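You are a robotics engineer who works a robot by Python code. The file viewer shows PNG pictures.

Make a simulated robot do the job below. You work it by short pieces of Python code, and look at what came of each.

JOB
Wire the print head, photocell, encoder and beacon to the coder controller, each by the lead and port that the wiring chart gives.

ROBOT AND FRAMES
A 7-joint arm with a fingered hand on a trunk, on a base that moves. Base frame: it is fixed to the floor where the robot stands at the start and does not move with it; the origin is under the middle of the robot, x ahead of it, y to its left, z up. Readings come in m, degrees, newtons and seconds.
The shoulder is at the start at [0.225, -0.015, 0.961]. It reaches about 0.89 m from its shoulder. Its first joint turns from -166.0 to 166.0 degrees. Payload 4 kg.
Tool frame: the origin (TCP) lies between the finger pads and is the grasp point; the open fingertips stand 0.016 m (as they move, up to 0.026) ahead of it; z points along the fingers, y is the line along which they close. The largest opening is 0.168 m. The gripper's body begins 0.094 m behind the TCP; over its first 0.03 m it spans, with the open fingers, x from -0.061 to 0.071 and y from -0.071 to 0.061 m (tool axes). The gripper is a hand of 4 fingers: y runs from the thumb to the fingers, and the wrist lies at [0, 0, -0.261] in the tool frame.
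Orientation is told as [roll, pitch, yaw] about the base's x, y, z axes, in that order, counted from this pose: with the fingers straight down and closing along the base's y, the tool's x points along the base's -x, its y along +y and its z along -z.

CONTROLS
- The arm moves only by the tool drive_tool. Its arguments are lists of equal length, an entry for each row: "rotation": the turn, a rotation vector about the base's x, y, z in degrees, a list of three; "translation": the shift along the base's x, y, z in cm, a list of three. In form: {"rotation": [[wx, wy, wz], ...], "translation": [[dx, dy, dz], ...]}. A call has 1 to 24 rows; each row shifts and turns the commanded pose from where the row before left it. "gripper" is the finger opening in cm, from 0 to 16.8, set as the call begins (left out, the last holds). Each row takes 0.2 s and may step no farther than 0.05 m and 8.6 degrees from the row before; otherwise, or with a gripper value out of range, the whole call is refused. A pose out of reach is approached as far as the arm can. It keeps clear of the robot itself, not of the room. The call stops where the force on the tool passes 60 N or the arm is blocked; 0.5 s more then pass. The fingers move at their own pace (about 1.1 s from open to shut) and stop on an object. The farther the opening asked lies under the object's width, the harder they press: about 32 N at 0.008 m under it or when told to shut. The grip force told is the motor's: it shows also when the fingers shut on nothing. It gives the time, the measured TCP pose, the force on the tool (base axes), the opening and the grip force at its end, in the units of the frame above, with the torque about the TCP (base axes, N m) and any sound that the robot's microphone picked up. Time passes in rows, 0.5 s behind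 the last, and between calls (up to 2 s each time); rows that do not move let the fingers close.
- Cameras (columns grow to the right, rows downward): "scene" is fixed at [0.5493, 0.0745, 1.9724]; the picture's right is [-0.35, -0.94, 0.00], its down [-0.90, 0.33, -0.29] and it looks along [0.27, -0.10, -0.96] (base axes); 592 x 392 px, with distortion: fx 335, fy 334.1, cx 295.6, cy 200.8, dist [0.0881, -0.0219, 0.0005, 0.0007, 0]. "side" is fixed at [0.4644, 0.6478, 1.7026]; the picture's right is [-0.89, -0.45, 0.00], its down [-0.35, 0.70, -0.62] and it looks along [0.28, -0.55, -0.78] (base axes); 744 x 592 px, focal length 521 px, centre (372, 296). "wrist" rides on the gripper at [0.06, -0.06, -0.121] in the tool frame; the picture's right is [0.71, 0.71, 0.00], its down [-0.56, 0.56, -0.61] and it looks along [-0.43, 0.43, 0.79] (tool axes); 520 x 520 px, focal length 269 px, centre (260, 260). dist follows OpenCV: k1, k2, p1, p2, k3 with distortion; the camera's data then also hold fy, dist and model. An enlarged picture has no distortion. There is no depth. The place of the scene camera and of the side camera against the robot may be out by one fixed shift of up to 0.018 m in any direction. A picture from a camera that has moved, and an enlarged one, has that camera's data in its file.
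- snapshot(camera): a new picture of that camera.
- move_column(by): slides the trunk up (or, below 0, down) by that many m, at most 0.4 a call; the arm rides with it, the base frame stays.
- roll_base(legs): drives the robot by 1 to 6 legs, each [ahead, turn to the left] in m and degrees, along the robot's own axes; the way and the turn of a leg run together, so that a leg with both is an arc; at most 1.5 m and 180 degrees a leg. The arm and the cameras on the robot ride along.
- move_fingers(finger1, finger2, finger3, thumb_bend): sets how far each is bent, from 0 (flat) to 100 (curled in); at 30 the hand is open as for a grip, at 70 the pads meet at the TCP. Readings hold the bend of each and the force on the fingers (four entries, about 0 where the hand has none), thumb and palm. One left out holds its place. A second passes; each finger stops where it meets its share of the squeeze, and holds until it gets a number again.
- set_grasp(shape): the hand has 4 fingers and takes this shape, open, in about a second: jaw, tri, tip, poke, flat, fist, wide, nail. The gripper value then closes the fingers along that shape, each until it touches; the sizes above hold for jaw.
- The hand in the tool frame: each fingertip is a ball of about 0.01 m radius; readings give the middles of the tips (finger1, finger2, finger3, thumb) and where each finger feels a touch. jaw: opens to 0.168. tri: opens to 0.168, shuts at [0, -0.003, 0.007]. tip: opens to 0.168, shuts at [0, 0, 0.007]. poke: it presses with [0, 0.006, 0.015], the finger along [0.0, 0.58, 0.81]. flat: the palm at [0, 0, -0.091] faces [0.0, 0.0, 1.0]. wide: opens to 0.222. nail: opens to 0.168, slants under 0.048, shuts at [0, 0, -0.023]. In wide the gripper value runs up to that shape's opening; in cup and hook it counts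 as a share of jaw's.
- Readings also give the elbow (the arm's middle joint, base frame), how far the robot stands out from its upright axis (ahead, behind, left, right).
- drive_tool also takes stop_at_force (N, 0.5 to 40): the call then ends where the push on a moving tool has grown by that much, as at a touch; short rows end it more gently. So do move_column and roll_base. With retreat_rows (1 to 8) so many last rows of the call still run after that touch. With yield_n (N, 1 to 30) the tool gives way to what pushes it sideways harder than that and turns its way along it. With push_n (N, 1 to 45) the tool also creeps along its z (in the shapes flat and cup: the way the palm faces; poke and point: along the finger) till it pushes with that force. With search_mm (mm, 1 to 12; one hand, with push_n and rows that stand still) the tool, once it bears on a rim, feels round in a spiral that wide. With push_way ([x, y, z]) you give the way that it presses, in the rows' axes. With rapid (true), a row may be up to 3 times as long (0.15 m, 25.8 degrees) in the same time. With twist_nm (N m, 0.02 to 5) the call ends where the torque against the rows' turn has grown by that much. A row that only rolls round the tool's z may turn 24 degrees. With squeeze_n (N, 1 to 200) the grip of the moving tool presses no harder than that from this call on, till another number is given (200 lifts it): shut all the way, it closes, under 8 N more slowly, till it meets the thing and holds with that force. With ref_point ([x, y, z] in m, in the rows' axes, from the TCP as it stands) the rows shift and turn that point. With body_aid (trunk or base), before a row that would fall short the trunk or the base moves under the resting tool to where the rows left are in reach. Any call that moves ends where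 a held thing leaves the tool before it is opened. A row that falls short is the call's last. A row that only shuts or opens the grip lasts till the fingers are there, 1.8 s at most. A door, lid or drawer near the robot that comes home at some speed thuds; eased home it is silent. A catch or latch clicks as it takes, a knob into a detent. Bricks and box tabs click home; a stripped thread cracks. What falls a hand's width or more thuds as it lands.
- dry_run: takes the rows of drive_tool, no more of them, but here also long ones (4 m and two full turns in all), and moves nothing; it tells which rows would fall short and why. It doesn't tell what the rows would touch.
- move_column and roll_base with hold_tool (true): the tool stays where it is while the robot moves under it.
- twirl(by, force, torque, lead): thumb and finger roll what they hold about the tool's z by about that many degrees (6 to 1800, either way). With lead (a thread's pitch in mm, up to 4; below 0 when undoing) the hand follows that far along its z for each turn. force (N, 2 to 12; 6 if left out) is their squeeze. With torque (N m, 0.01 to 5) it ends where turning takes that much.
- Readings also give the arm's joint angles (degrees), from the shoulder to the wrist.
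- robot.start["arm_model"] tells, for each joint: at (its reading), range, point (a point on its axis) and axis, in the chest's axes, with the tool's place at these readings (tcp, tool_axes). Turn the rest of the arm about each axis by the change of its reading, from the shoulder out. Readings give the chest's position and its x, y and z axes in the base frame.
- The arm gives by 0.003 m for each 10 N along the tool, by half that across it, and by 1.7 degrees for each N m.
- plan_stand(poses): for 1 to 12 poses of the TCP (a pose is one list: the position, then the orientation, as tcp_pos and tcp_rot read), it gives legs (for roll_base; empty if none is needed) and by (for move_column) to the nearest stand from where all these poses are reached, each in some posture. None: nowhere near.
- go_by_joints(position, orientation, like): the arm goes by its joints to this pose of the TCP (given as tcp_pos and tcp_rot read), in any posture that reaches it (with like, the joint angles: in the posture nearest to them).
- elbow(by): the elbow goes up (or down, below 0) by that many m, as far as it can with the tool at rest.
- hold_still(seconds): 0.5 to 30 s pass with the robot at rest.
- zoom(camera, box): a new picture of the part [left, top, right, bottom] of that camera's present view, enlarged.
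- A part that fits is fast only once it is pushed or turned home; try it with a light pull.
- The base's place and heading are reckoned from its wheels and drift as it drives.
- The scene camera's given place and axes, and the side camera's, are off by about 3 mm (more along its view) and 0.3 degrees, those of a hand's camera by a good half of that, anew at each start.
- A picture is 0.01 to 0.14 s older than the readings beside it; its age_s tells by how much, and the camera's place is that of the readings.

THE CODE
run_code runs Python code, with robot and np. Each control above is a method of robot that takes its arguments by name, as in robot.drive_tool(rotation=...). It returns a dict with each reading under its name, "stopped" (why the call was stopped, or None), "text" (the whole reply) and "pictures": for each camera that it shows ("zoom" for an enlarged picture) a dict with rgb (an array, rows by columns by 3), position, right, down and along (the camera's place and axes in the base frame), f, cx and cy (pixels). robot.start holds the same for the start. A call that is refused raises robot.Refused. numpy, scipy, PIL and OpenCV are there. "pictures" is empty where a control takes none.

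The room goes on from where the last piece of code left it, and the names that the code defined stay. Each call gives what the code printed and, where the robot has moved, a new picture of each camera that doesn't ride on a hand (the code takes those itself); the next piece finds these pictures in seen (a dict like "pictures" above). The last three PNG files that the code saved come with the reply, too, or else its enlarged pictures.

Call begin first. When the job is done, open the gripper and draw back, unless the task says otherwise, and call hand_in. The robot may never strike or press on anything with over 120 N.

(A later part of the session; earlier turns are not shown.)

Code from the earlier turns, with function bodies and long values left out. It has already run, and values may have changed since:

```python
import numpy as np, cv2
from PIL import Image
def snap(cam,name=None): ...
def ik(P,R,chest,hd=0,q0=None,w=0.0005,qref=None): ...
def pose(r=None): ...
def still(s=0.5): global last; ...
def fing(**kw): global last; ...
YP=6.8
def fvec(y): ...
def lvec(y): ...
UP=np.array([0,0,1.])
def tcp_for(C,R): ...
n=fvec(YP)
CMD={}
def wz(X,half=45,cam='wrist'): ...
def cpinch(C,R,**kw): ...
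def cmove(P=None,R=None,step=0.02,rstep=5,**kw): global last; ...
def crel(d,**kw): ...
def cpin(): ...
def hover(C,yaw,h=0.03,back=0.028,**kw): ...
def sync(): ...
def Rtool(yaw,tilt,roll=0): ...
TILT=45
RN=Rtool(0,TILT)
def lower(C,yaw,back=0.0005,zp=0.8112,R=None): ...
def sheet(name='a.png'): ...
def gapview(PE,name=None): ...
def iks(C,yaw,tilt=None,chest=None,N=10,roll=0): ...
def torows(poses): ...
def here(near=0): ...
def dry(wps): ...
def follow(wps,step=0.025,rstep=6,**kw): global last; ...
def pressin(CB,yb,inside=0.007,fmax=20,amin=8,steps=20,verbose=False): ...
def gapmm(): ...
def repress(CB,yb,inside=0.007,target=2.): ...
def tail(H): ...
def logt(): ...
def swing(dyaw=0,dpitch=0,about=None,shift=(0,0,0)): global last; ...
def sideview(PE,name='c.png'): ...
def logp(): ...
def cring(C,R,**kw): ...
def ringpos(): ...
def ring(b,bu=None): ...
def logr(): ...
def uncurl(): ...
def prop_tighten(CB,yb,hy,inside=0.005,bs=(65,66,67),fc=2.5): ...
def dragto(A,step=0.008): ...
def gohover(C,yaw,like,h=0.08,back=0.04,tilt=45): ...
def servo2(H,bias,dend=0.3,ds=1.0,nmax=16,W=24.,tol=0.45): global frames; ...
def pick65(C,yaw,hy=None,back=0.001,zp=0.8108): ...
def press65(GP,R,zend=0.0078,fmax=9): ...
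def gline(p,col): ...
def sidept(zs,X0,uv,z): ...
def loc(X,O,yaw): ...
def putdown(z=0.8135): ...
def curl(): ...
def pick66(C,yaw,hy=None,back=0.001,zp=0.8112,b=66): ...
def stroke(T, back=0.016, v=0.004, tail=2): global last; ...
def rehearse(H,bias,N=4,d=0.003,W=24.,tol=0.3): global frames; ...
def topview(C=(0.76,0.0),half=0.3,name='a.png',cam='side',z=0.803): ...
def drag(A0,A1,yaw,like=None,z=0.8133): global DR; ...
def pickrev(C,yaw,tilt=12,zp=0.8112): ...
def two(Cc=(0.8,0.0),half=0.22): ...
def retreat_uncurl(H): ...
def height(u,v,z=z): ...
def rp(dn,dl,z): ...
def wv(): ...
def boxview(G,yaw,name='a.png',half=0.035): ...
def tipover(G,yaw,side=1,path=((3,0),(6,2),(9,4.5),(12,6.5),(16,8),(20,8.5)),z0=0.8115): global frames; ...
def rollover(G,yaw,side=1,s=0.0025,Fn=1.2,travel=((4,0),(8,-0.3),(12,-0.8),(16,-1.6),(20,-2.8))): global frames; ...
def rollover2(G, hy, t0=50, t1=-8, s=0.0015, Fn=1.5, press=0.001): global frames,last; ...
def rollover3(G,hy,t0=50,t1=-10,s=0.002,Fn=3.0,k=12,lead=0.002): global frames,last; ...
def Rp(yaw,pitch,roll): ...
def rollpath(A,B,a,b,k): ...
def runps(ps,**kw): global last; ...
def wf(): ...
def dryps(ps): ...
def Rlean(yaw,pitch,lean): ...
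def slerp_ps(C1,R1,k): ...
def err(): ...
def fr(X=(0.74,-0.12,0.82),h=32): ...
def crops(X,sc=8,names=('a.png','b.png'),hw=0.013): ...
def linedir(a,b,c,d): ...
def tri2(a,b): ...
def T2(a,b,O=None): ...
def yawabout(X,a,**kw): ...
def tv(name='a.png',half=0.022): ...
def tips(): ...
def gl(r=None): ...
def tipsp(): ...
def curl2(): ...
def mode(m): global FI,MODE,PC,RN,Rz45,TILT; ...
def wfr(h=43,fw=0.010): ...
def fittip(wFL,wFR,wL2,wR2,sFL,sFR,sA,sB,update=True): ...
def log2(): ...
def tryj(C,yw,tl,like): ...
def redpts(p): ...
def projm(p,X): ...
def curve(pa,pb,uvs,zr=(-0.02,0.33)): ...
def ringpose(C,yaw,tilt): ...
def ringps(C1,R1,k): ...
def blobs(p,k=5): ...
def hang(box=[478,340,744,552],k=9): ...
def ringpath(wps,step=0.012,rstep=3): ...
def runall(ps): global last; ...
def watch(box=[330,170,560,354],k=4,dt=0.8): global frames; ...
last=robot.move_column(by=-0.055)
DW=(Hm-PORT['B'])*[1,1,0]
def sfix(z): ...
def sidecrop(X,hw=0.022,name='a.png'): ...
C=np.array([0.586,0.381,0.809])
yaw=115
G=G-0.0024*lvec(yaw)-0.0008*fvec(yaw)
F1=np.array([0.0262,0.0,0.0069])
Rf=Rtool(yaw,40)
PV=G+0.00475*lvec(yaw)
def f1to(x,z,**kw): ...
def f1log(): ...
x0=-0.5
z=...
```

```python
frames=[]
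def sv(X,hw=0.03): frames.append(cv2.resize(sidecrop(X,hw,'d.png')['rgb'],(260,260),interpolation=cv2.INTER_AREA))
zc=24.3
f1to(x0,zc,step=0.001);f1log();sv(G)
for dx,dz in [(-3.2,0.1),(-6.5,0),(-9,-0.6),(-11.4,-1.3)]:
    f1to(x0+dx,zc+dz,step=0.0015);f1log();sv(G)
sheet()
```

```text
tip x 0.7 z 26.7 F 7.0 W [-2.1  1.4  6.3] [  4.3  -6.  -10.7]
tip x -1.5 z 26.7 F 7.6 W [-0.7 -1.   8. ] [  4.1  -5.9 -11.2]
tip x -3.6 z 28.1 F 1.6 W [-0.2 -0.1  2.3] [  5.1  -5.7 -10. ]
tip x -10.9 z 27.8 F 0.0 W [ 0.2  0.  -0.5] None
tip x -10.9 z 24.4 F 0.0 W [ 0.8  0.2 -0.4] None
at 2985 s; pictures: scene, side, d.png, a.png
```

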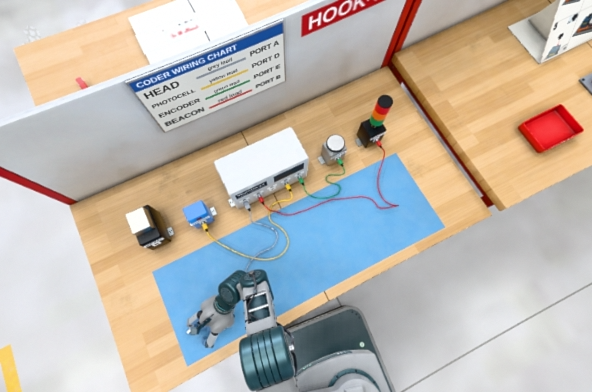

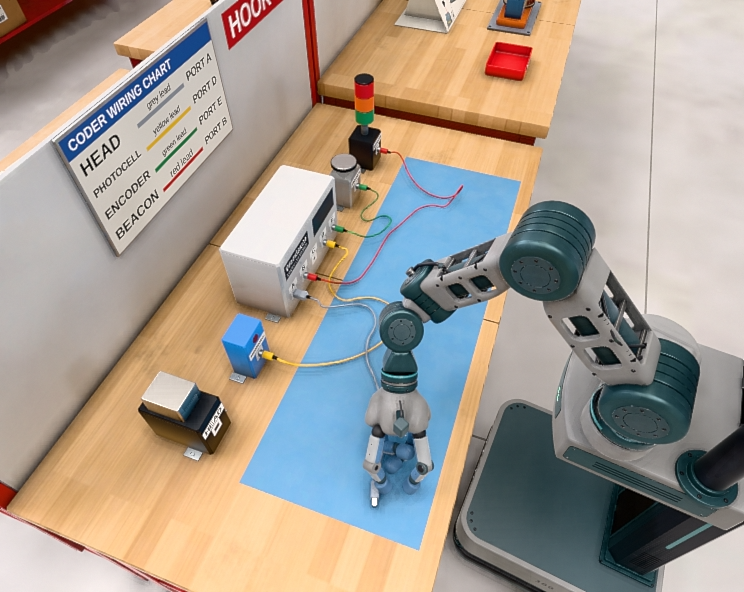

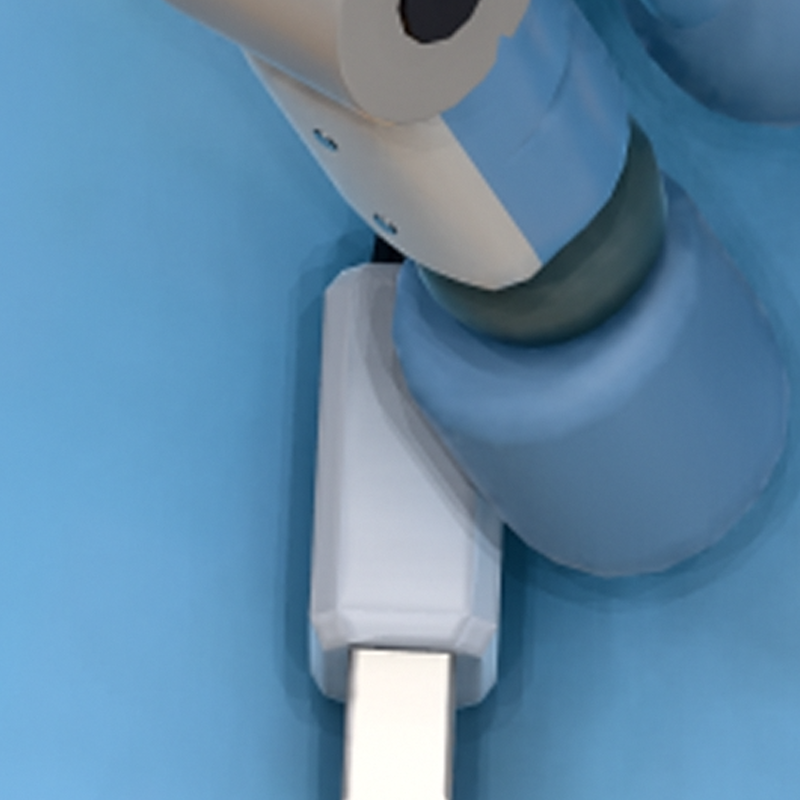

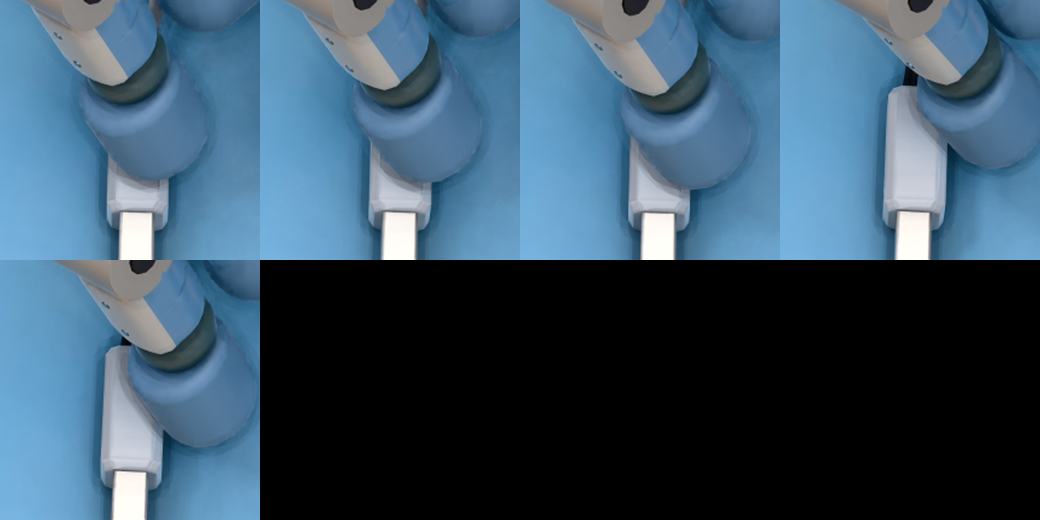

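```python
f1to(-14,50,step=0.005)
import linecache
ks=sorted([k for k in linecache.cache if k.startswith('code')],key=lambda k:int(k[4:]))
hit=[k for k in ks if 'Rlean' in ''.join(linecache.cache[k][2])];print(hit)
i0=int(hit[0][4:])
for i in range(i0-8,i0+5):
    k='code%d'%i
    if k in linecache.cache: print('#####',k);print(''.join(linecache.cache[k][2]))
```

```text
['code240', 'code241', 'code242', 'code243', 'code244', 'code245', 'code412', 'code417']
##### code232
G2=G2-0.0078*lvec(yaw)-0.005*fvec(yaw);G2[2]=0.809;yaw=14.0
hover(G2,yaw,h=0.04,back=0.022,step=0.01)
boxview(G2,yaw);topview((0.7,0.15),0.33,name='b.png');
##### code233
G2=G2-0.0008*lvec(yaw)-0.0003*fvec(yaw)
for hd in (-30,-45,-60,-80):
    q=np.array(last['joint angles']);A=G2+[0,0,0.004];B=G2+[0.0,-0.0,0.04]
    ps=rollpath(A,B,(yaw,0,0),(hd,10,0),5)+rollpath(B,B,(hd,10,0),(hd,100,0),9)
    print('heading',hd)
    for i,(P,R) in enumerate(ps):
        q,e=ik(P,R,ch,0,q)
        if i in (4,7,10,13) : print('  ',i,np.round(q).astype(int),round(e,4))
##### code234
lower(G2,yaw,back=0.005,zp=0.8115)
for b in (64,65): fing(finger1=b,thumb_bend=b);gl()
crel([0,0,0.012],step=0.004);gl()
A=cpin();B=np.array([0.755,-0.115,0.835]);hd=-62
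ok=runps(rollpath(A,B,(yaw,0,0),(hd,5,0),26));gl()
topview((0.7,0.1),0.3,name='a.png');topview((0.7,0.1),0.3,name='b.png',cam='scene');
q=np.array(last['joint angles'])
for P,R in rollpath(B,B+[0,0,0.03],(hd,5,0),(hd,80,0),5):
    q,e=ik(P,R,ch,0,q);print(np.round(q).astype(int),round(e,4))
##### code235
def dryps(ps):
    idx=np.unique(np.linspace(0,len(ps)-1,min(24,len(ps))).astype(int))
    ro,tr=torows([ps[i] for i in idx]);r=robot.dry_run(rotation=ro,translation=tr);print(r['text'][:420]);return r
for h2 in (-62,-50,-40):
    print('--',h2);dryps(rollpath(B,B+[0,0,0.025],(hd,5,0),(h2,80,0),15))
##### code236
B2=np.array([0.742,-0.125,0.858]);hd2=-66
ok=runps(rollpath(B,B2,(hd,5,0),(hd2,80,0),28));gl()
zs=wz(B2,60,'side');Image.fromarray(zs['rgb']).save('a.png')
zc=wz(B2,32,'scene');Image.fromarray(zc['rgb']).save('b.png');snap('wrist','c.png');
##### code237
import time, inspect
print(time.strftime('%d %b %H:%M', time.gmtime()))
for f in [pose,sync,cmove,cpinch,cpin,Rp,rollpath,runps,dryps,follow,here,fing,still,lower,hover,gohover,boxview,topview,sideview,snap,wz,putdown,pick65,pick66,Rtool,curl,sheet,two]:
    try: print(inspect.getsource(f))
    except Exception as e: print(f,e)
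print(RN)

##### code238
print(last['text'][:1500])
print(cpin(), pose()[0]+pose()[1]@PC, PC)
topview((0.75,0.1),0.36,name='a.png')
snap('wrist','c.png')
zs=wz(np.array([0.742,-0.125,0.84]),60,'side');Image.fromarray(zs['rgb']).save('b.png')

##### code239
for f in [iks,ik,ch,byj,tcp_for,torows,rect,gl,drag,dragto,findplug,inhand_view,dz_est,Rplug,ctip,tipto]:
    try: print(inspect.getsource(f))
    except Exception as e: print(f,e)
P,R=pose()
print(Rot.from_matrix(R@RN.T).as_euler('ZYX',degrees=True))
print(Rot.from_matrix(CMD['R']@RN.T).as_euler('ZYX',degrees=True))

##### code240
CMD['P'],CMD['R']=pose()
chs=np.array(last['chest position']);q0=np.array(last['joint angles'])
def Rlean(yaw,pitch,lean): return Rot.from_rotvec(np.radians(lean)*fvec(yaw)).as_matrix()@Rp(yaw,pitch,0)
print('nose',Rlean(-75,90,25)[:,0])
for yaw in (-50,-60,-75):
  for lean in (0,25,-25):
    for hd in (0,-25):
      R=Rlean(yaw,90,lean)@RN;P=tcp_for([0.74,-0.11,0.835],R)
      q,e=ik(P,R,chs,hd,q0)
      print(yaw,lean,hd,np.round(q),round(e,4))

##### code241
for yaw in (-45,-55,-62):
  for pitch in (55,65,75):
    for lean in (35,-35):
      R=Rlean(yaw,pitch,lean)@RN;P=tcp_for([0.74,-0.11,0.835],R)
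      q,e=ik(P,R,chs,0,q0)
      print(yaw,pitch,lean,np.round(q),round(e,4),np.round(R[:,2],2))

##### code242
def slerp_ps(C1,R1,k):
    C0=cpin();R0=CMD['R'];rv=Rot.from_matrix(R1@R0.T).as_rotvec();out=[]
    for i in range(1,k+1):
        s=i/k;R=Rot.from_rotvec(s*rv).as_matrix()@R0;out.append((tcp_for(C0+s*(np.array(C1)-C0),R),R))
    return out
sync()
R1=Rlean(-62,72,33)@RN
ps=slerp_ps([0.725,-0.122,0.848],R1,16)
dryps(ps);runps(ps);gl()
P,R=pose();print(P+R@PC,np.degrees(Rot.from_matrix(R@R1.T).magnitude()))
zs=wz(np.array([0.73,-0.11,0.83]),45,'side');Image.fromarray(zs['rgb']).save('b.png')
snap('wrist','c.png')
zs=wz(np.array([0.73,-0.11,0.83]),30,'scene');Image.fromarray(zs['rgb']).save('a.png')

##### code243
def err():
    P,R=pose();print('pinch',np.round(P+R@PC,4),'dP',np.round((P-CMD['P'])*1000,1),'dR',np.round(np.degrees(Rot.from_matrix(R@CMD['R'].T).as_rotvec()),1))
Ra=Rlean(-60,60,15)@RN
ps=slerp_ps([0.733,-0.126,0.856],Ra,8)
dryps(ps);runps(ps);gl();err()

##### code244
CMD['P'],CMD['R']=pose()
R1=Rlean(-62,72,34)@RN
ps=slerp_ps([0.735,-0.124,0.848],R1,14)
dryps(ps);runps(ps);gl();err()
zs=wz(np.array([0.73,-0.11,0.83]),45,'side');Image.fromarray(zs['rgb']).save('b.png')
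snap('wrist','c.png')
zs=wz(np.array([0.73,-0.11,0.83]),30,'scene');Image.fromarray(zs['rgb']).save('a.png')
at 2986 s; pictures: scene, side
```

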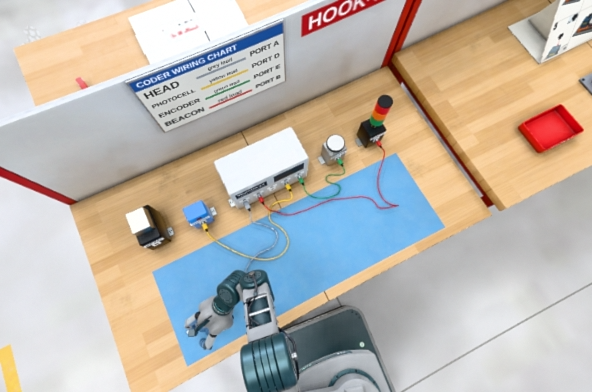

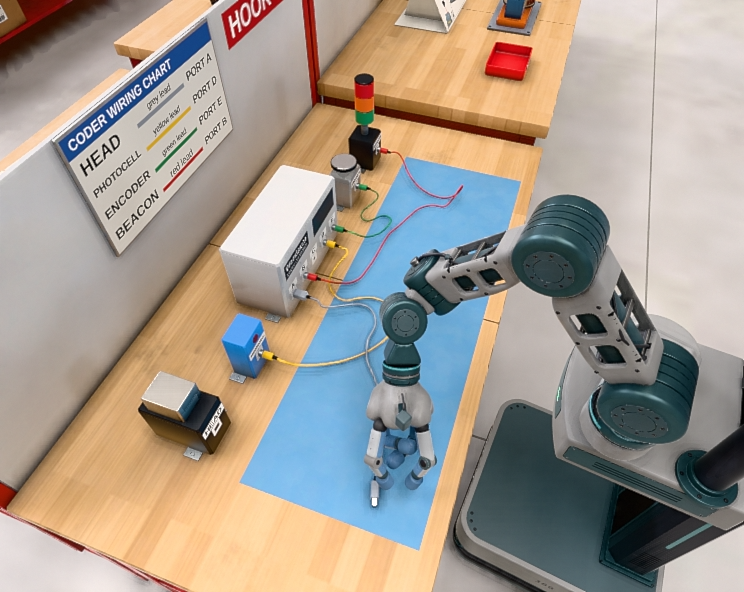

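```python
G=np.array([G[0],G[1],0.809])-0.0016*lvec(yaw)
hover(G,yaw,h=0.04,back=0.022,step=0.008)
boxview(G+[0,0,0.009],yaw,'a.png',half=0.03);print(last['joint angles'])
for hd,Bx in ((115,(0.62,0.37)),(100,(0.65,0.39)),(88,(0.68,0.39))):
    A=G+[0,0,0.014];B=np.array([Bx[0],Bx[1],0.835]);B2=B+[0,0,0.02]
    ps=rollpath(A,B,(yaw,0,0),(hd,5,0),3)+rollpath(B,B2,(hd,5,0),(hd,62,0),6)
    for s in np.linspace(0,1,7)[1:]:
        R=Rlean(hd,62+12*s,-46*s)@RN;ps.append((tcp_for(B2+s*np.array([0,0,-0.028]),R),R))
    print('--',hd);r=dryps(ps)
    q=np.array(last['joint angles']);chs=np.array(last['chest position'])
    for i,(P,R) in enumerate(ps):
        q,e=ik(P,R,chs,0,q)
        if i in (2,8,14): print('  ',np.round(q).astype(int),round(e,4))
```

```text
[-70.6, 76.1, 42.8, 101.1, -59.4, 45.0, 55.1]
-- 115
every row is in reach
fingertips at the last pose, as now bent (base frame): [[0.633, 0.381, 0.84], [0.563, 0.38, 0.853], [0.604, 0.379, 0.857], [0.61, 0.37, 0.814]]
   [-53  50  37 111 -49  38  52] 0.0
   [-60   7  27 102  28  56  50] 0.0
   [-109   51   40  118   48   -1   80] 0.0
-- 100
every row is in reach
fingertips at the last pose, as now bent (base frame): [[0.665, 0.398, 0.84], [0.597, 0.415, 0.853], [0.637, 0.403, 0.857], [0.64, 0.393, 0.814]]
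   [-61  58  37 111 -47  29  62] 0.0
   [-55   3  36  86  32  66  59] 0.0
   [-87  21  47 105  57  20  88] 0.0
-- 88
every row is in reach
fingertips at the last pose, as now bent (base frame): [[0.696, 0.395, 0.84], [0.633, 0.426, 0.853], [0.669, 0.406, 0.857], [0.67, 0.396, 0.814]]
   [-64  62  36 111 -44  22  70] 0.0
   [-50  -1  44  74  37  73  63] 0.0
   [-77  11  56  86  66  33  84] 0.0
at 2988 s; pictures: scene, side, a.png
```

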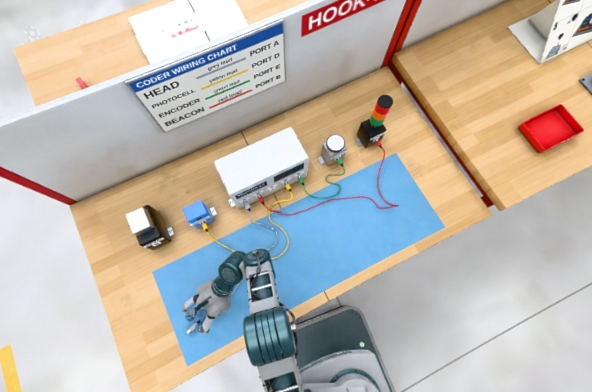

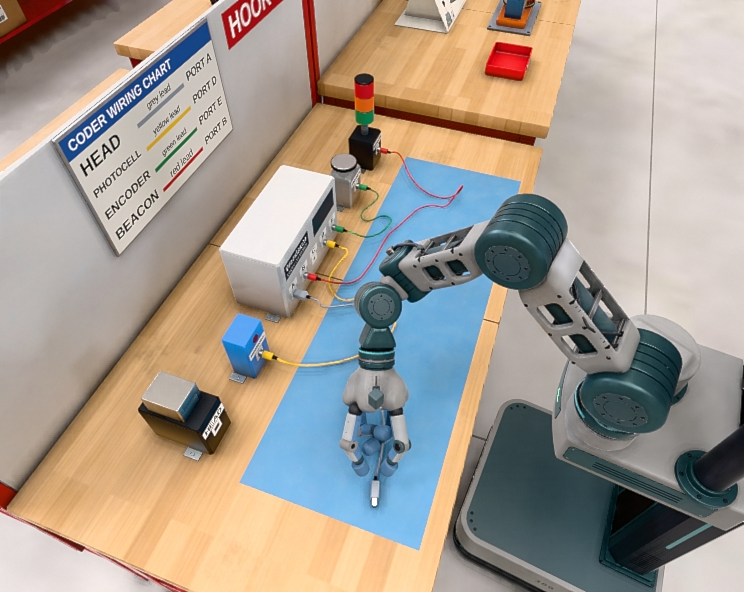

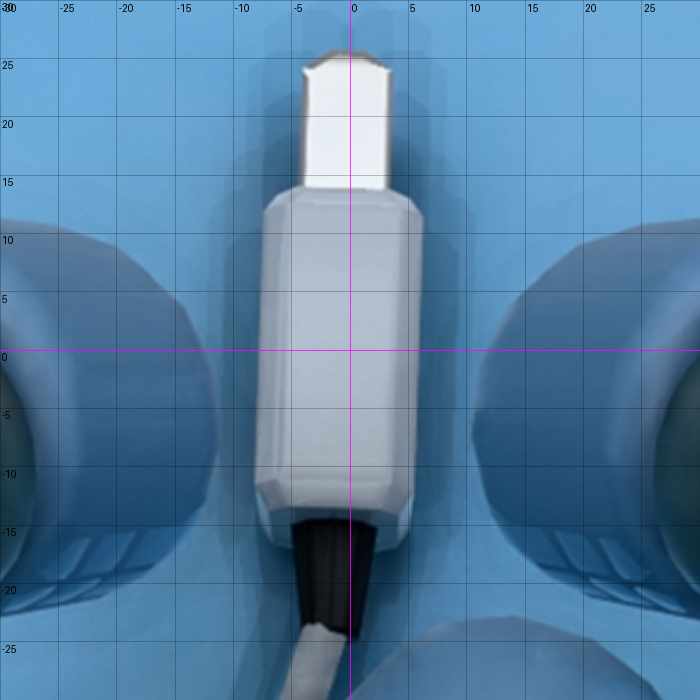

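```python
G=G+0.0009*lvec(yaw);yaw=113.3
lower(G,yaw,back=0.005,zp=0.8112)
for b in (64,65): fing(finger1=b,thumb_bend=b);gl()
crel([0,0,0.012],step=0.004);gl()
if last['finger forces'][0]>1.5:
    hd=100;A=cpin();B=np.array([0.655,0.405,0.835]);B2=B+[0,0,0.02]
    ok=runps(rollpath(A,B,(yaw,0,0),(hd,5,0),10));gl()
    if ok: ok=runps(rollpath(B,B2,(hd,5,0),(hd,64,0),20));gl();err()
zs=wz(cpin(),45,'side');Image.fromarray(zs['rgb']).save('b.png');snap('wrist','c.png');
```

```text
offset [1.6 1.2 1.1] [0.5 0.4 0.8]
bend [62.0, 62.0] a [26.1 -0.1  7.2] b [  0.  -25.8   6.5] F [0.0, 0.1, 0.0, 0.1, 0.0, 0.1] zw 0.8148 0.8151 W [-0.1 -0.7 -0.6]
bend [63.0, 64.0] a [22.6 -0.1  6.7] b [ -0.1 -23.    7.2] F [0.3, 0.0, 0.0, 0.1, 0.1, 0.0] zw 0.8134 0.8132 W [-0.4 -0.2 -0.2]
bend [65.0, 64.0] a [20.   0.8  6.8] b [  0.6 -20.    5.7] F [7.2, 0.0, 0.0, 0.0, 7.0, 0.1] zw 0.8118 0.8133 | t0 [-0.2  7.8  0.9] | t3 [-0.7 -6.7 -0.4] W [ 1.3 -0.7  0.9]
bend [64.0, 66.0] a [21.4 -0.2  8.3] b [ -0.1 -19.3   7.6] F [3.9, 0.1, 0.0, 0.0, 3.9, 0.0] zw 0.8224 0.8217 | t0 [-0.5  7.4  0.1] | t3 [ 0.9 -7.1  1.1] W [-0.6 -0.4  0. ]
[-72.4, 70.6, 42.0, 99.0, -49.5, 33.4, 67.2]
bend [65.0, 65.0] a [19.5  0.3  5.3] b [  0.1 -20.8   7.2] F [3.8, 0.0, 0.1, 0.0, 3.9, 0.1] zw 0.8391 0.8383 | t0 [1.3 9.1 0.2] | t3 [-1.7 -7.4  0.8] W [-0.2 -0.3 -0.5]
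[-68.9, 18.2, 46.7, 68.6, 49.0, 71.2, 39.8]
bend [65.0, 65.0] a [19.5  0.3  5.3] b [  0.1 -20.8   7.2] F [3.7, 0.0, 0.1, 0.0, 3.7, 0.1] zw 0.8588 0.8566 | t0 [ 1.2  6.9 -0.2] | t3 [-1.7 -8.   0.6] W [-0.5  0.2 -0.1]
pinch [0.6562 0.4072 0.857 ] dP [1.2 2.2 2. ] dR [0.1 0.1 0.1]
at 3004 s; pictures: scene, side, b.png, c.png
```

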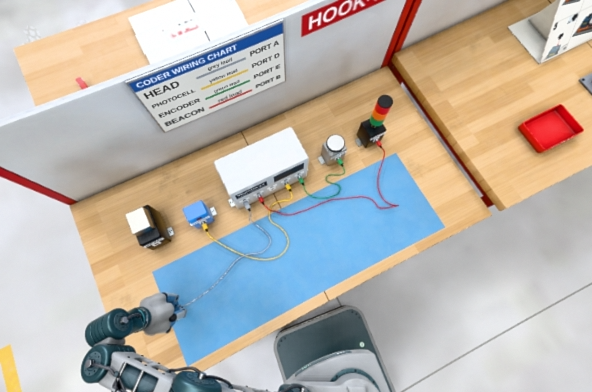

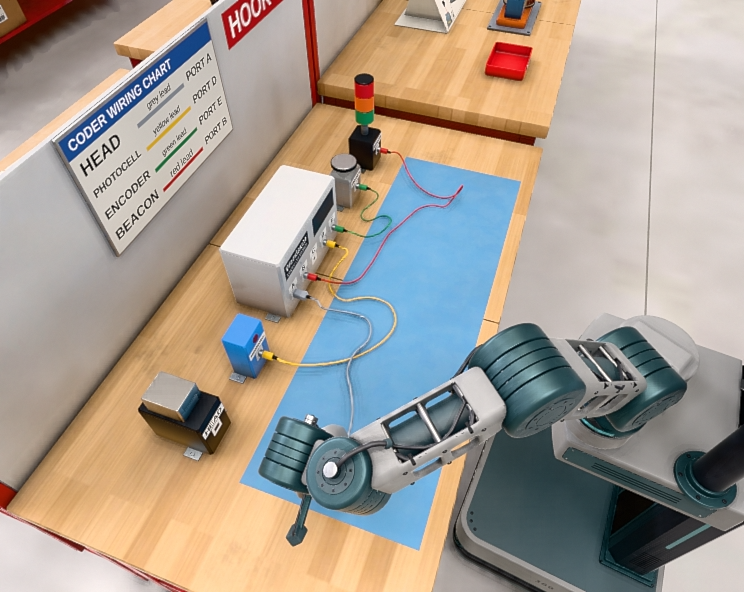

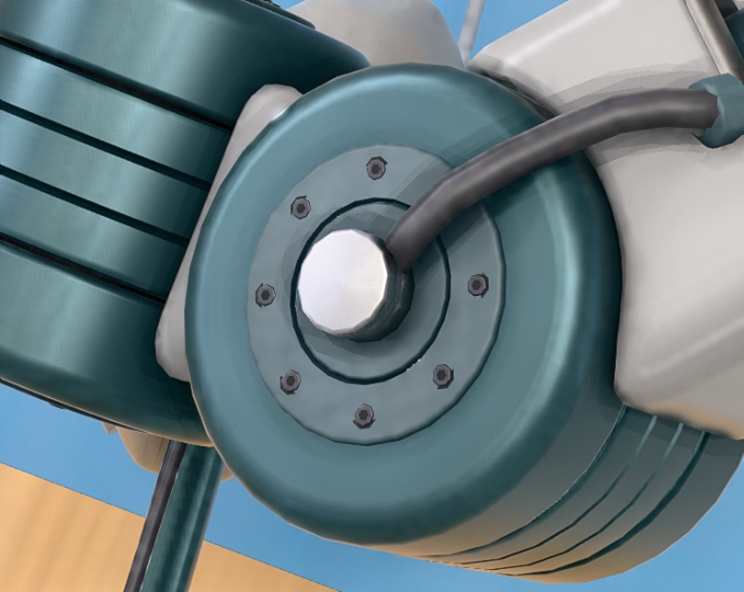

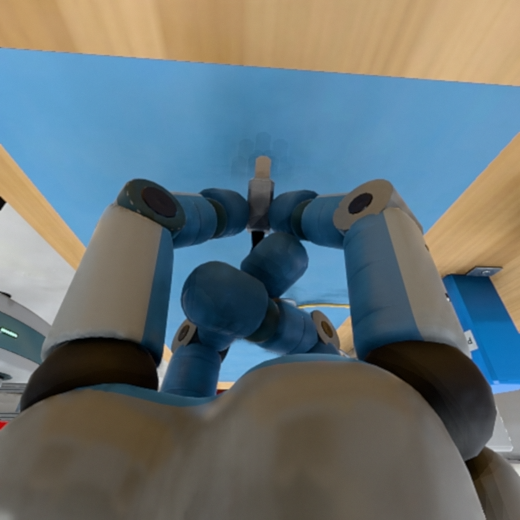

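```python
R1=Rlean(hd,74,-46)@RN
ps=slerp_ps([B[0],B[1],0.838],R1,18)
r=dryps(ps)
if 'would fall short' not in r:
    runps(ps);gl();err()
    cpinch([B[0],B[1],0.828],R1,step=0.002,stop_at_force=2.5);gl();err()
X=np.array([B[0]+0.01,B[1],0.815])
zs=wz(X,35,'side');Image.fromarray(zs['rgb']).save('b.png');snap('wrist','c.png')
zs=wz(X,20,'scene');Image.fromarray(zs['rgb']).save('a.png')
```

```text
every row is in reach
fingertips at the last pose, as now bent (base frame): [[0.665, 0.408, 0.85], [0.602, 0.43, 0.864], [0.642, 0.418, 0.868], [0.646, 0.405, 0.828]]
[-98.3, 35.8, 49.4, 93.2, 58.6, 21.5, 78.5]
bend [65.0, 65.0] a [19.5  0.3  5.3] b [  0.1 -20.8   7.2] F [3.7, 0.0, 0.0, 0.0, 3.7, 0.0] zw 0.8515 0.8294 | t0 [1.3 7.  0.2] | t3 [-1.5 -8.   0.4] W [ 0.1 -0.6 -1.2]
pinch [0.6549 0.4067 0.8403] dP [0.  1.6 2.3] dR [-0.1  0.   0.3]
bend [65.0, 65.0] a [19.5  0.3  5.3] b [  0.1 -20.8   7.2] F [3.7, 0.0, 0.0, 0.0, 3.8, 0.0] zw 0.8408 0.8186 | t0 [1.8 7.6 1.4] | t3 [-1.2 -7.6  0.3] W [-0.2 -0.1  0.5]
pinch [0.6547 0.407  0.8295] dP [-0.4  2.   1.5] dR [-0.  -0.  -0.3]
at 3010 s; pictures: scene, side, b.png, c.png, a.png
```

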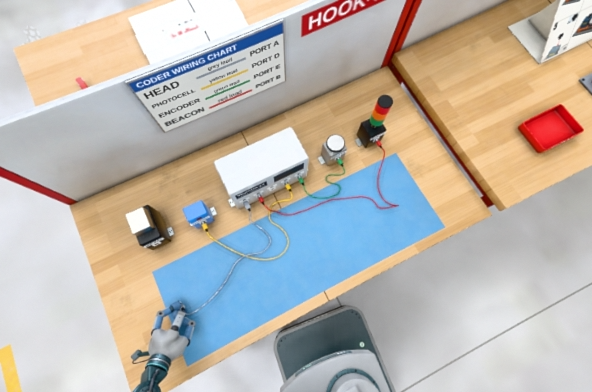

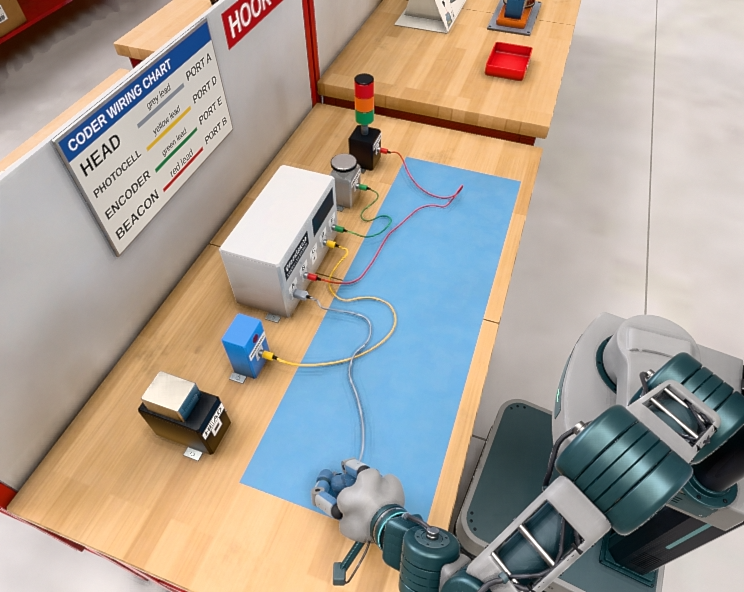

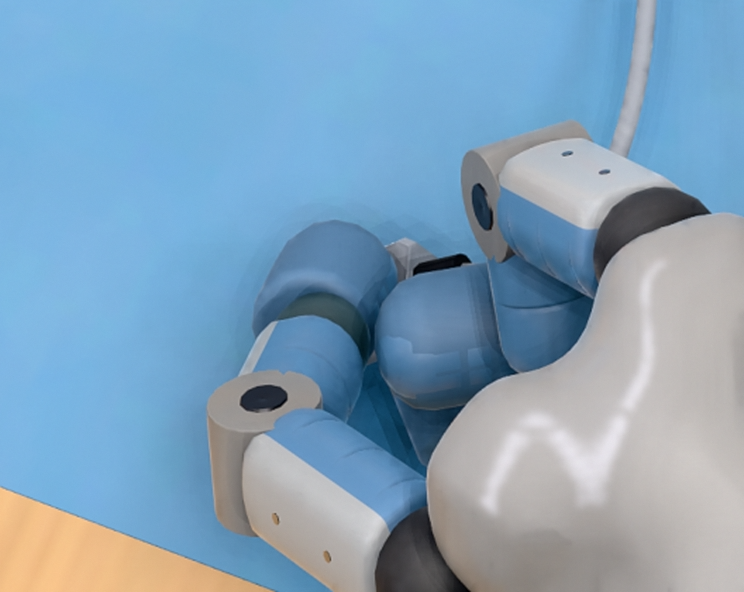

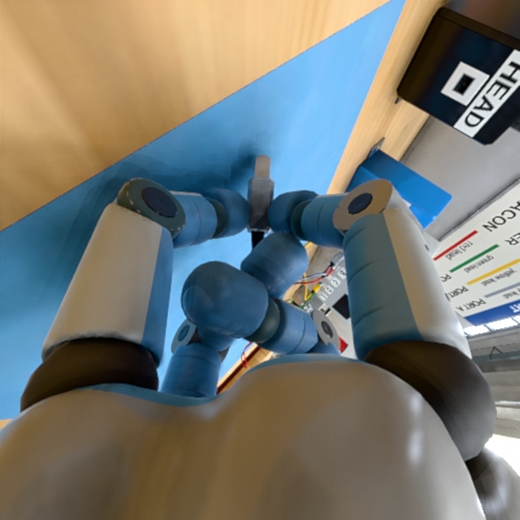

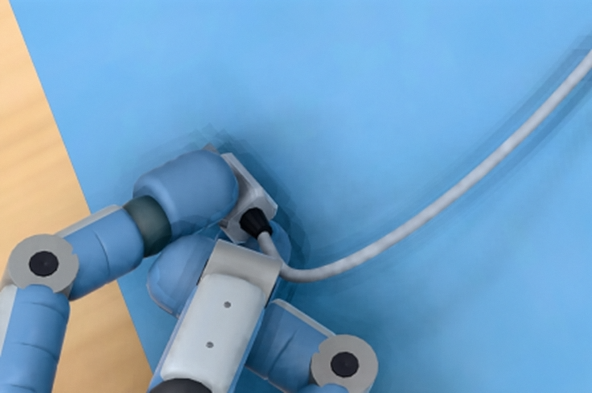

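```python
frames=[]
def fr2():
    frames.append(cv2.resize(wz(X,12,'scene')['rgb'][:,100:492],(260,260),interpolation=cv2.INTER_AREA));frames.append(cv2.resize(wz(cpin(),70)['rgb'],(260,260)))
rgt=-lvec(hd)
crel(0.002*rgt+[0,0,-0.0025],step=0.0015);gl();err();fr2()
crel(0.001*rgt+[0,0,-0.0012],step=0.0015);gl();err();fr2()
fing(finger1=62);gl();fr2()
fing(finger1=59);gl();fr2()
sheet('a.png')
```

```text
bend [65.0, 65.0] a [19.5  0.3  5.3] b [  0.1 -20.8   7.2] F [3.6, 0.0, 0.0, 0.0, 3.8, 0.1] zw 0.8370 0.8148 | t0 [1.1 7.9 0.1] | t3 [-1.5 -7.8  0.4] W [ 1.1  0.2 -0.3]
pinch [0.6587 0.4066 0.8257] dP [1.6 1.3 0.2] dR [-0.  -0.  -0.3]
bend [65.0, 65.0] a [19.5  0.3  5.3] b [  0.1 -20.8   7.2] F [3.7, 0.0, 0.0, 0.0, 3.9, 0.0] zw 0.8355 0.8133 | t0 [ 1.7  7.8 -0.3] | t3 [-1.3 -7.5  0.9] W [ 0.6 -0.1 -0.5]
pinch [0.6582 0.4059 0.8242] dP [ 0.2  0.4 -0.1] dR [-0.  -0.  -0.3]
bend [62.0, 65.0] a [25.5  0.   6. ] b [ -0.2 -19.2   6.7] F [0.1, 0.0, 0.0, 0.0, 0.0, 0.1] zw 0.8367 0.8149 W [-0.2  0.2 -0.4]
bend [59.0, 65.0] a [31.1 -0.1  6.4] b [ -0.2 -19.2   6.7] F [0.1, 0.0, 0.0, 0.0, 0.0, 0.1] zw 0.8379 0.8149 W [-0.1 -0.2 -1. ]
at 3013 s; pictures: scene, side, a.png
```

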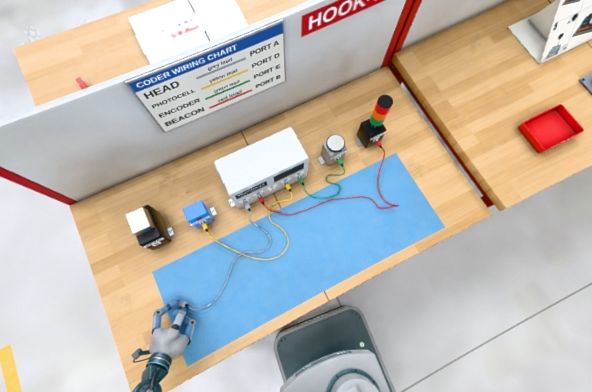

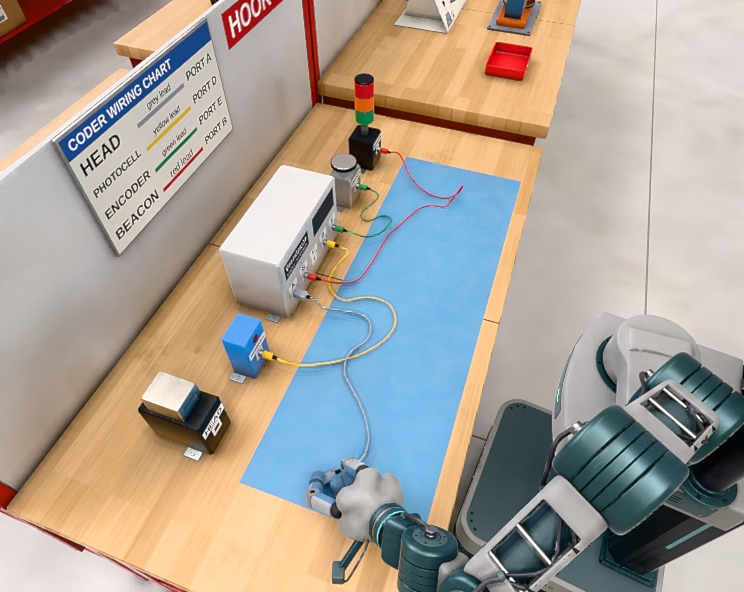

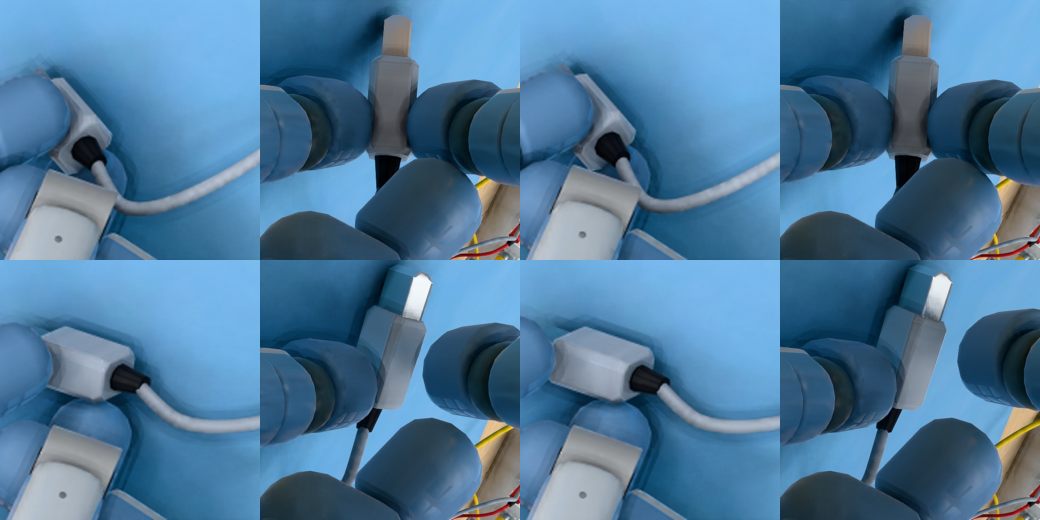

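```python
crel(0.008*lvec(hd)+[0,0,0.003],step=0.003);crel(0.01*lvec(hd)+[0,0,0.05],step=0.008)
fing(finger1=62,thumb_bend=62)
G=np.array([0.668,0.395,0.809]);yaw=85
ps=slerp_ps(G+[0,0,0.07]-0.025*fvec(yaw),Rtool(yaw,TILT),20)
r=dryps(ps);runps(ps);err()
hover(G,yaw,h=0.05,back=0.03,step=0.008)
boxview(G+[0,0,0.007],yaw,'a.png',half=0.04);topview((0.72,0.3),0.2,'b.png');
```

```text
every row is in reach
fingertips at the last pose, as now bent (base frame): [[0.686, 0.372, 0.884], [0.647, 0.331, 0.926], [0.677, 0.346, 0.901], [0.649, 0.376, 0.883]]
[-64.4, 70.6, 28.5, 117.9, -50.8, 23.8, 69.5]
pinch [0.6679 0.3705 0.8815] dP [2.2 0.4 2.5] dR [ 0.2 -0.1  0.3]
at 3023 s; pictures: scene, side, a.png, b.png
```

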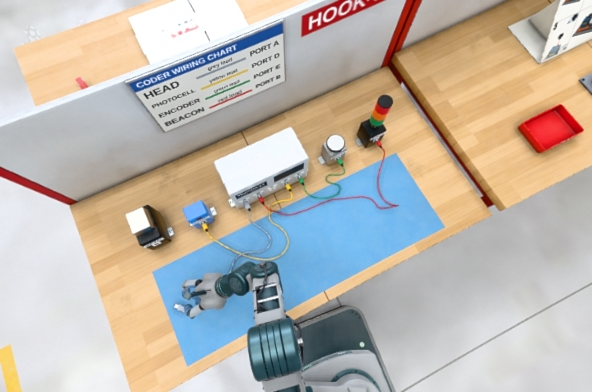

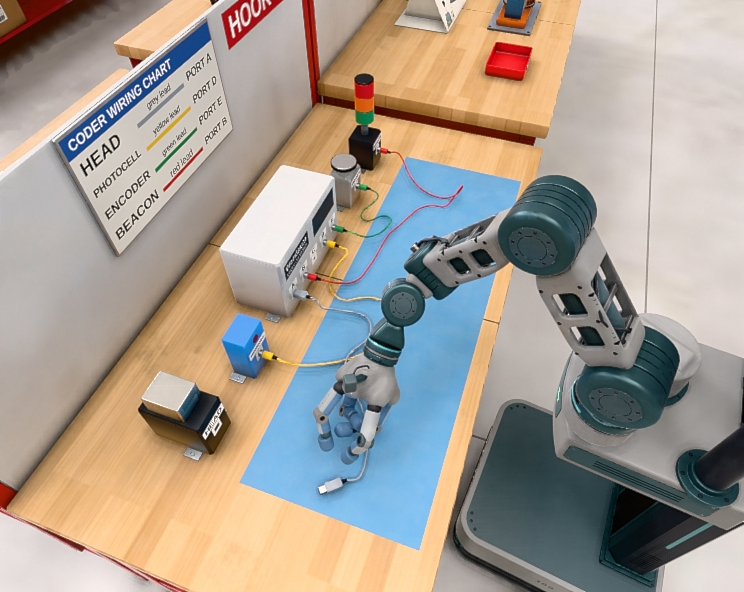

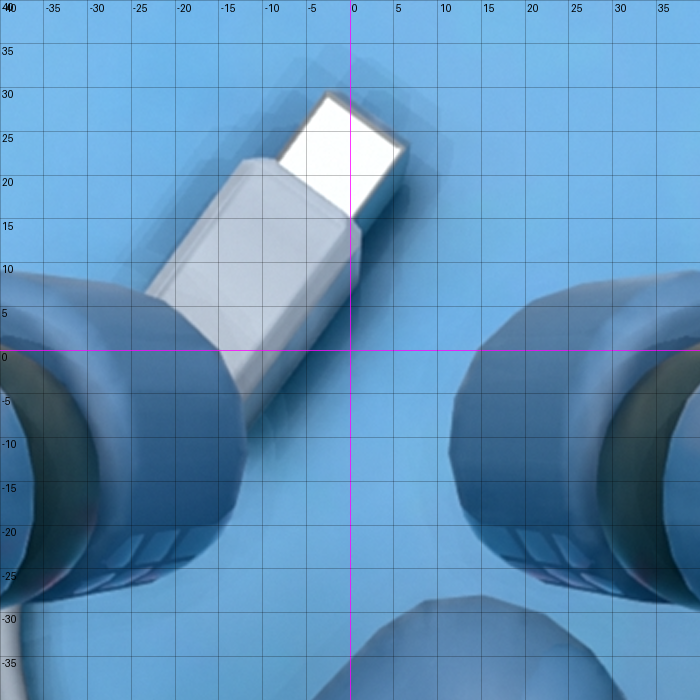

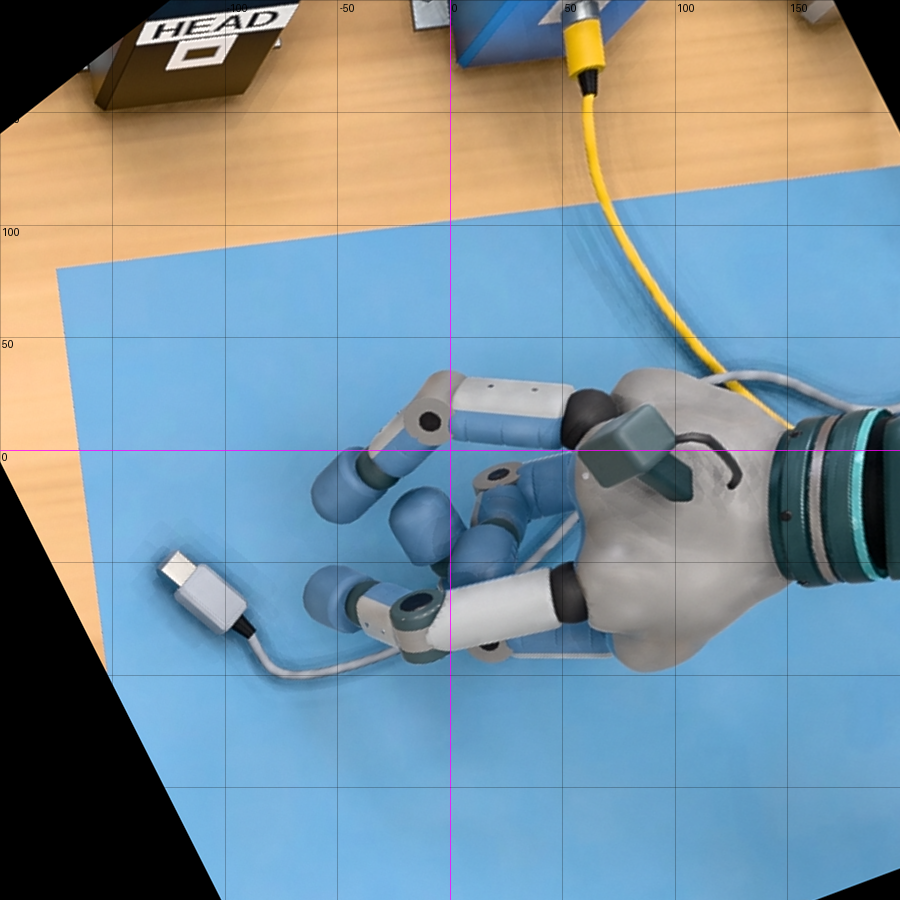

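```python
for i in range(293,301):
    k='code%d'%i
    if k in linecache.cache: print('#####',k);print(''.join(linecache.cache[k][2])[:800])
G=np.array([0.654,0.405,0.807]);yaw=49
PE=np.array([0.8744,0.4288,0.85])+DW+np.array([0.0025,0,0])
mode('opp')
for nm,Cc,ys in (('pick',G+[0,0,0.005],(35,49)),('mid',np.array([0.76,0.41,0.812]),(0,10,25)),('in',PE-0.02*n+0.008*UP,(-5,7,15))):
    for y in ys: print(nm,y,[q.astype(int).tolist() for q in iks(Cc,y,N=12)])
mode('adj')
```

```text
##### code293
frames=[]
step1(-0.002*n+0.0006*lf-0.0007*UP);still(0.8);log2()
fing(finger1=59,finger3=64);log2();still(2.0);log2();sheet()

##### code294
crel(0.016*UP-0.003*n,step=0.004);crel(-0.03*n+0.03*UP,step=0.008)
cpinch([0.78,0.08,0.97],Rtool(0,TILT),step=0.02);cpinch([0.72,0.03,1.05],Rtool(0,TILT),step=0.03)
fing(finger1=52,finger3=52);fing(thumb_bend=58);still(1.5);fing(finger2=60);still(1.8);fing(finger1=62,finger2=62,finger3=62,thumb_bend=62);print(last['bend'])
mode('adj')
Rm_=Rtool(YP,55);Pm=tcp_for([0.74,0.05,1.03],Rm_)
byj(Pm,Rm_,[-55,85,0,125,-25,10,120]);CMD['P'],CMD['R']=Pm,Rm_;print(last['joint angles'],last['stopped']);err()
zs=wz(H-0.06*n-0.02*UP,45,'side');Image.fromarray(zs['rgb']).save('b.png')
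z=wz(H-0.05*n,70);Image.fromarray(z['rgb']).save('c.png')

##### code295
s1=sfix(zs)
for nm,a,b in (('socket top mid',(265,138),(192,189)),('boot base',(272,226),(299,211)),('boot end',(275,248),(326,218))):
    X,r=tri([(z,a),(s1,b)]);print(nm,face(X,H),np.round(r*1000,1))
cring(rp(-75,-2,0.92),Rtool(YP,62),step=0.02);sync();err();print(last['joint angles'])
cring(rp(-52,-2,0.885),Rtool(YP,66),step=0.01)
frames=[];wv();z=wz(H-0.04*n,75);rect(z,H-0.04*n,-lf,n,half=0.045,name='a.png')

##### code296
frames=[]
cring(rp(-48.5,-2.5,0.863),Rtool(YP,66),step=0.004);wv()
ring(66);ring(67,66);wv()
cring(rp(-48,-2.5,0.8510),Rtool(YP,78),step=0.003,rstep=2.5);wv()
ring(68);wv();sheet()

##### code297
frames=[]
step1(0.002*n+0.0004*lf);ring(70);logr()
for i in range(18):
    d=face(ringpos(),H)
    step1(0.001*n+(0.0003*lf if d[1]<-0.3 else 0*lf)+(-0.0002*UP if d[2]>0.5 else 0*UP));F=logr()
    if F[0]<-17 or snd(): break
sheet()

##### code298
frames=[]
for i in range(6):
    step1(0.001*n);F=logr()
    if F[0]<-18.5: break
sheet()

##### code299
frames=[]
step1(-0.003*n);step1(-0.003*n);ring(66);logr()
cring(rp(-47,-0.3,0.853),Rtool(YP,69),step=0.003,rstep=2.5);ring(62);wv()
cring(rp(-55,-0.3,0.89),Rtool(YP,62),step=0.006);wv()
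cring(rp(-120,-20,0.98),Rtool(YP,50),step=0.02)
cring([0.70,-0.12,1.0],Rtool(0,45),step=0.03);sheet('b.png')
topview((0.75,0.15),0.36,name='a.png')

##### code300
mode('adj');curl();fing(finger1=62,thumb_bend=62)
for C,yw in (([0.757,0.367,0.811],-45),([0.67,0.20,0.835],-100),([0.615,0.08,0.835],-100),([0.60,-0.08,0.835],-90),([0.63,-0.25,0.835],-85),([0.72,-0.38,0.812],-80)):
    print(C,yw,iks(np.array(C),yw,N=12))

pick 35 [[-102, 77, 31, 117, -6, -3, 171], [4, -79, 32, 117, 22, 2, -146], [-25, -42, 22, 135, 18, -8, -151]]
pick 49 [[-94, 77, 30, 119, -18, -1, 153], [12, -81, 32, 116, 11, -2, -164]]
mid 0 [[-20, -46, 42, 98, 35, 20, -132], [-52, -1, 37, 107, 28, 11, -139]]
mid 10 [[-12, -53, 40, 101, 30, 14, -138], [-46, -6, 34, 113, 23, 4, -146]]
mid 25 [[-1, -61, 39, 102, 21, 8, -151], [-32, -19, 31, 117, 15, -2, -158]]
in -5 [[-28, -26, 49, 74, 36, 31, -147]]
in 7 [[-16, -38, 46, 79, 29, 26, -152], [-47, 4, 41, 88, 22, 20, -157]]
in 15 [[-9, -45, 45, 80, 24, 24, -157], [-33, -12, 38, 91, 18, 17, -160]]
at 3023 s; pictures: none, as the robot has not moved
```

```python
follow([here(85),(np.array([0.64,0.36,0.95]),75,45),(np.array([0.66,0.22,1.05]),55,40)],step=0.025,rstep=4)
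uncurl()
fing(finger2=52,finger1=52,finger3=52);fing(thumb_bend=55);still(1.8)
mode('opp');curl2()
Cm=np.array([0.68,0.22,1.05]);print([q.astype(int).tolist() for q in iks(Cm,25,N=12)])
tryj(Cm,25,TILT,[15,-75,25,110,15,5,-155]);err()
```

```text
[-57.5, 91.8, -11.2, 123.9, -64.9, 44.7, 102.0]
[62.0, 67.0, 62.0, 62.0]
[62.0, 100.0, 62.0, 99.0] [[-0.4, -26.2, -0.8], [-21.1, 0.0, 61.3], [0.9, 26.5, 0.0], [-34.1, 0.2, 10.6]]
[[-77, 86, -13, 119, -26, 41, 169], [21, -87, -13, 118, 31, 41, -167]]
ok [19.2, -85.3, -14.3, 119.8, 30.9, 41.4, -166.5] None
pinch [0.6784 0.2203 1.049 ] dP [-1.6  0.3 -1. ] dR [ 0.  0. -0.]
at 3046 s; pictures: scene, side
```

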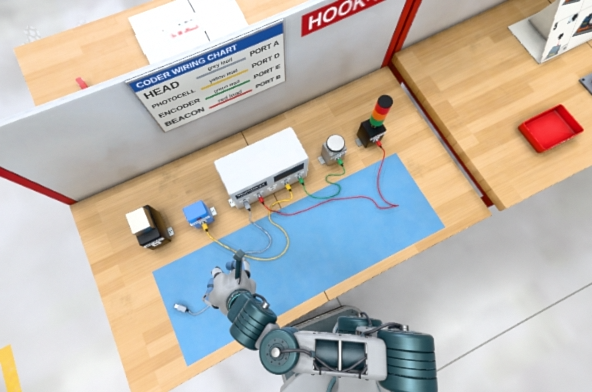

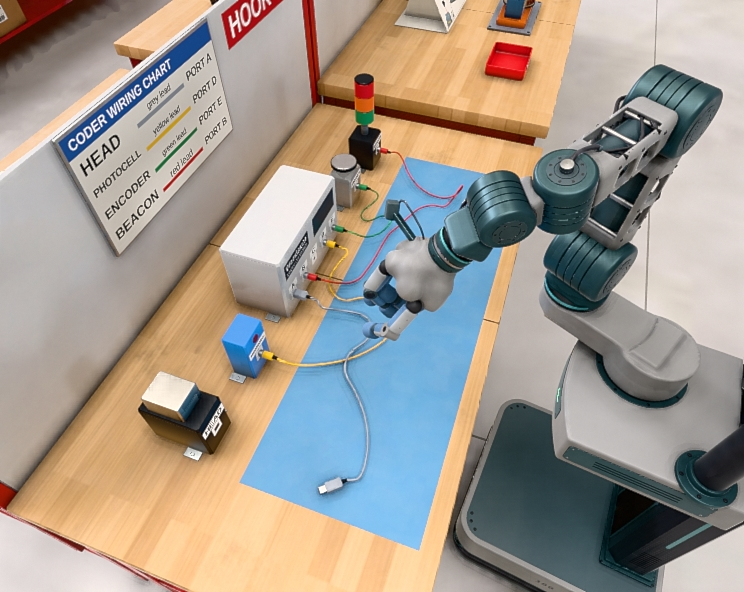

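```python
ps=slerp_ps([0.76,0.38,0.93],Rtool(8,TILT),12);r=dryps(ps);runps(ps)
cpinch(PE-0.055*n+0.012*UP,Rtool(YP,TILT),step=0.012);sync();err();print(last['joint angles'])
V=crops(PE,hw=0.02);snap('wrist','c.png');
```

```text
every row is in reach
fingertips at the last pose, as now bent (base frame): [[0.763, 0.353, 0.93], [0.739, 0.377, 0.991], [0.756, 0.405, 0.93], [0.726, 0.375, 0.941]]
[-2.6, -64.8, 26.6, 95.3, 36.4, 31.9, -147.5]
pinch [0.8222 0.416  0.861 ] dP [ 1.  -0.1 -1. ] dR [-0.   0.3  0.3]
[-7.8, -52.8, 43.7, 81.4, 32.2, 27.8, -148.6]
at 3052 s; pictures: scene, side, a.png, b.png, c.png
```

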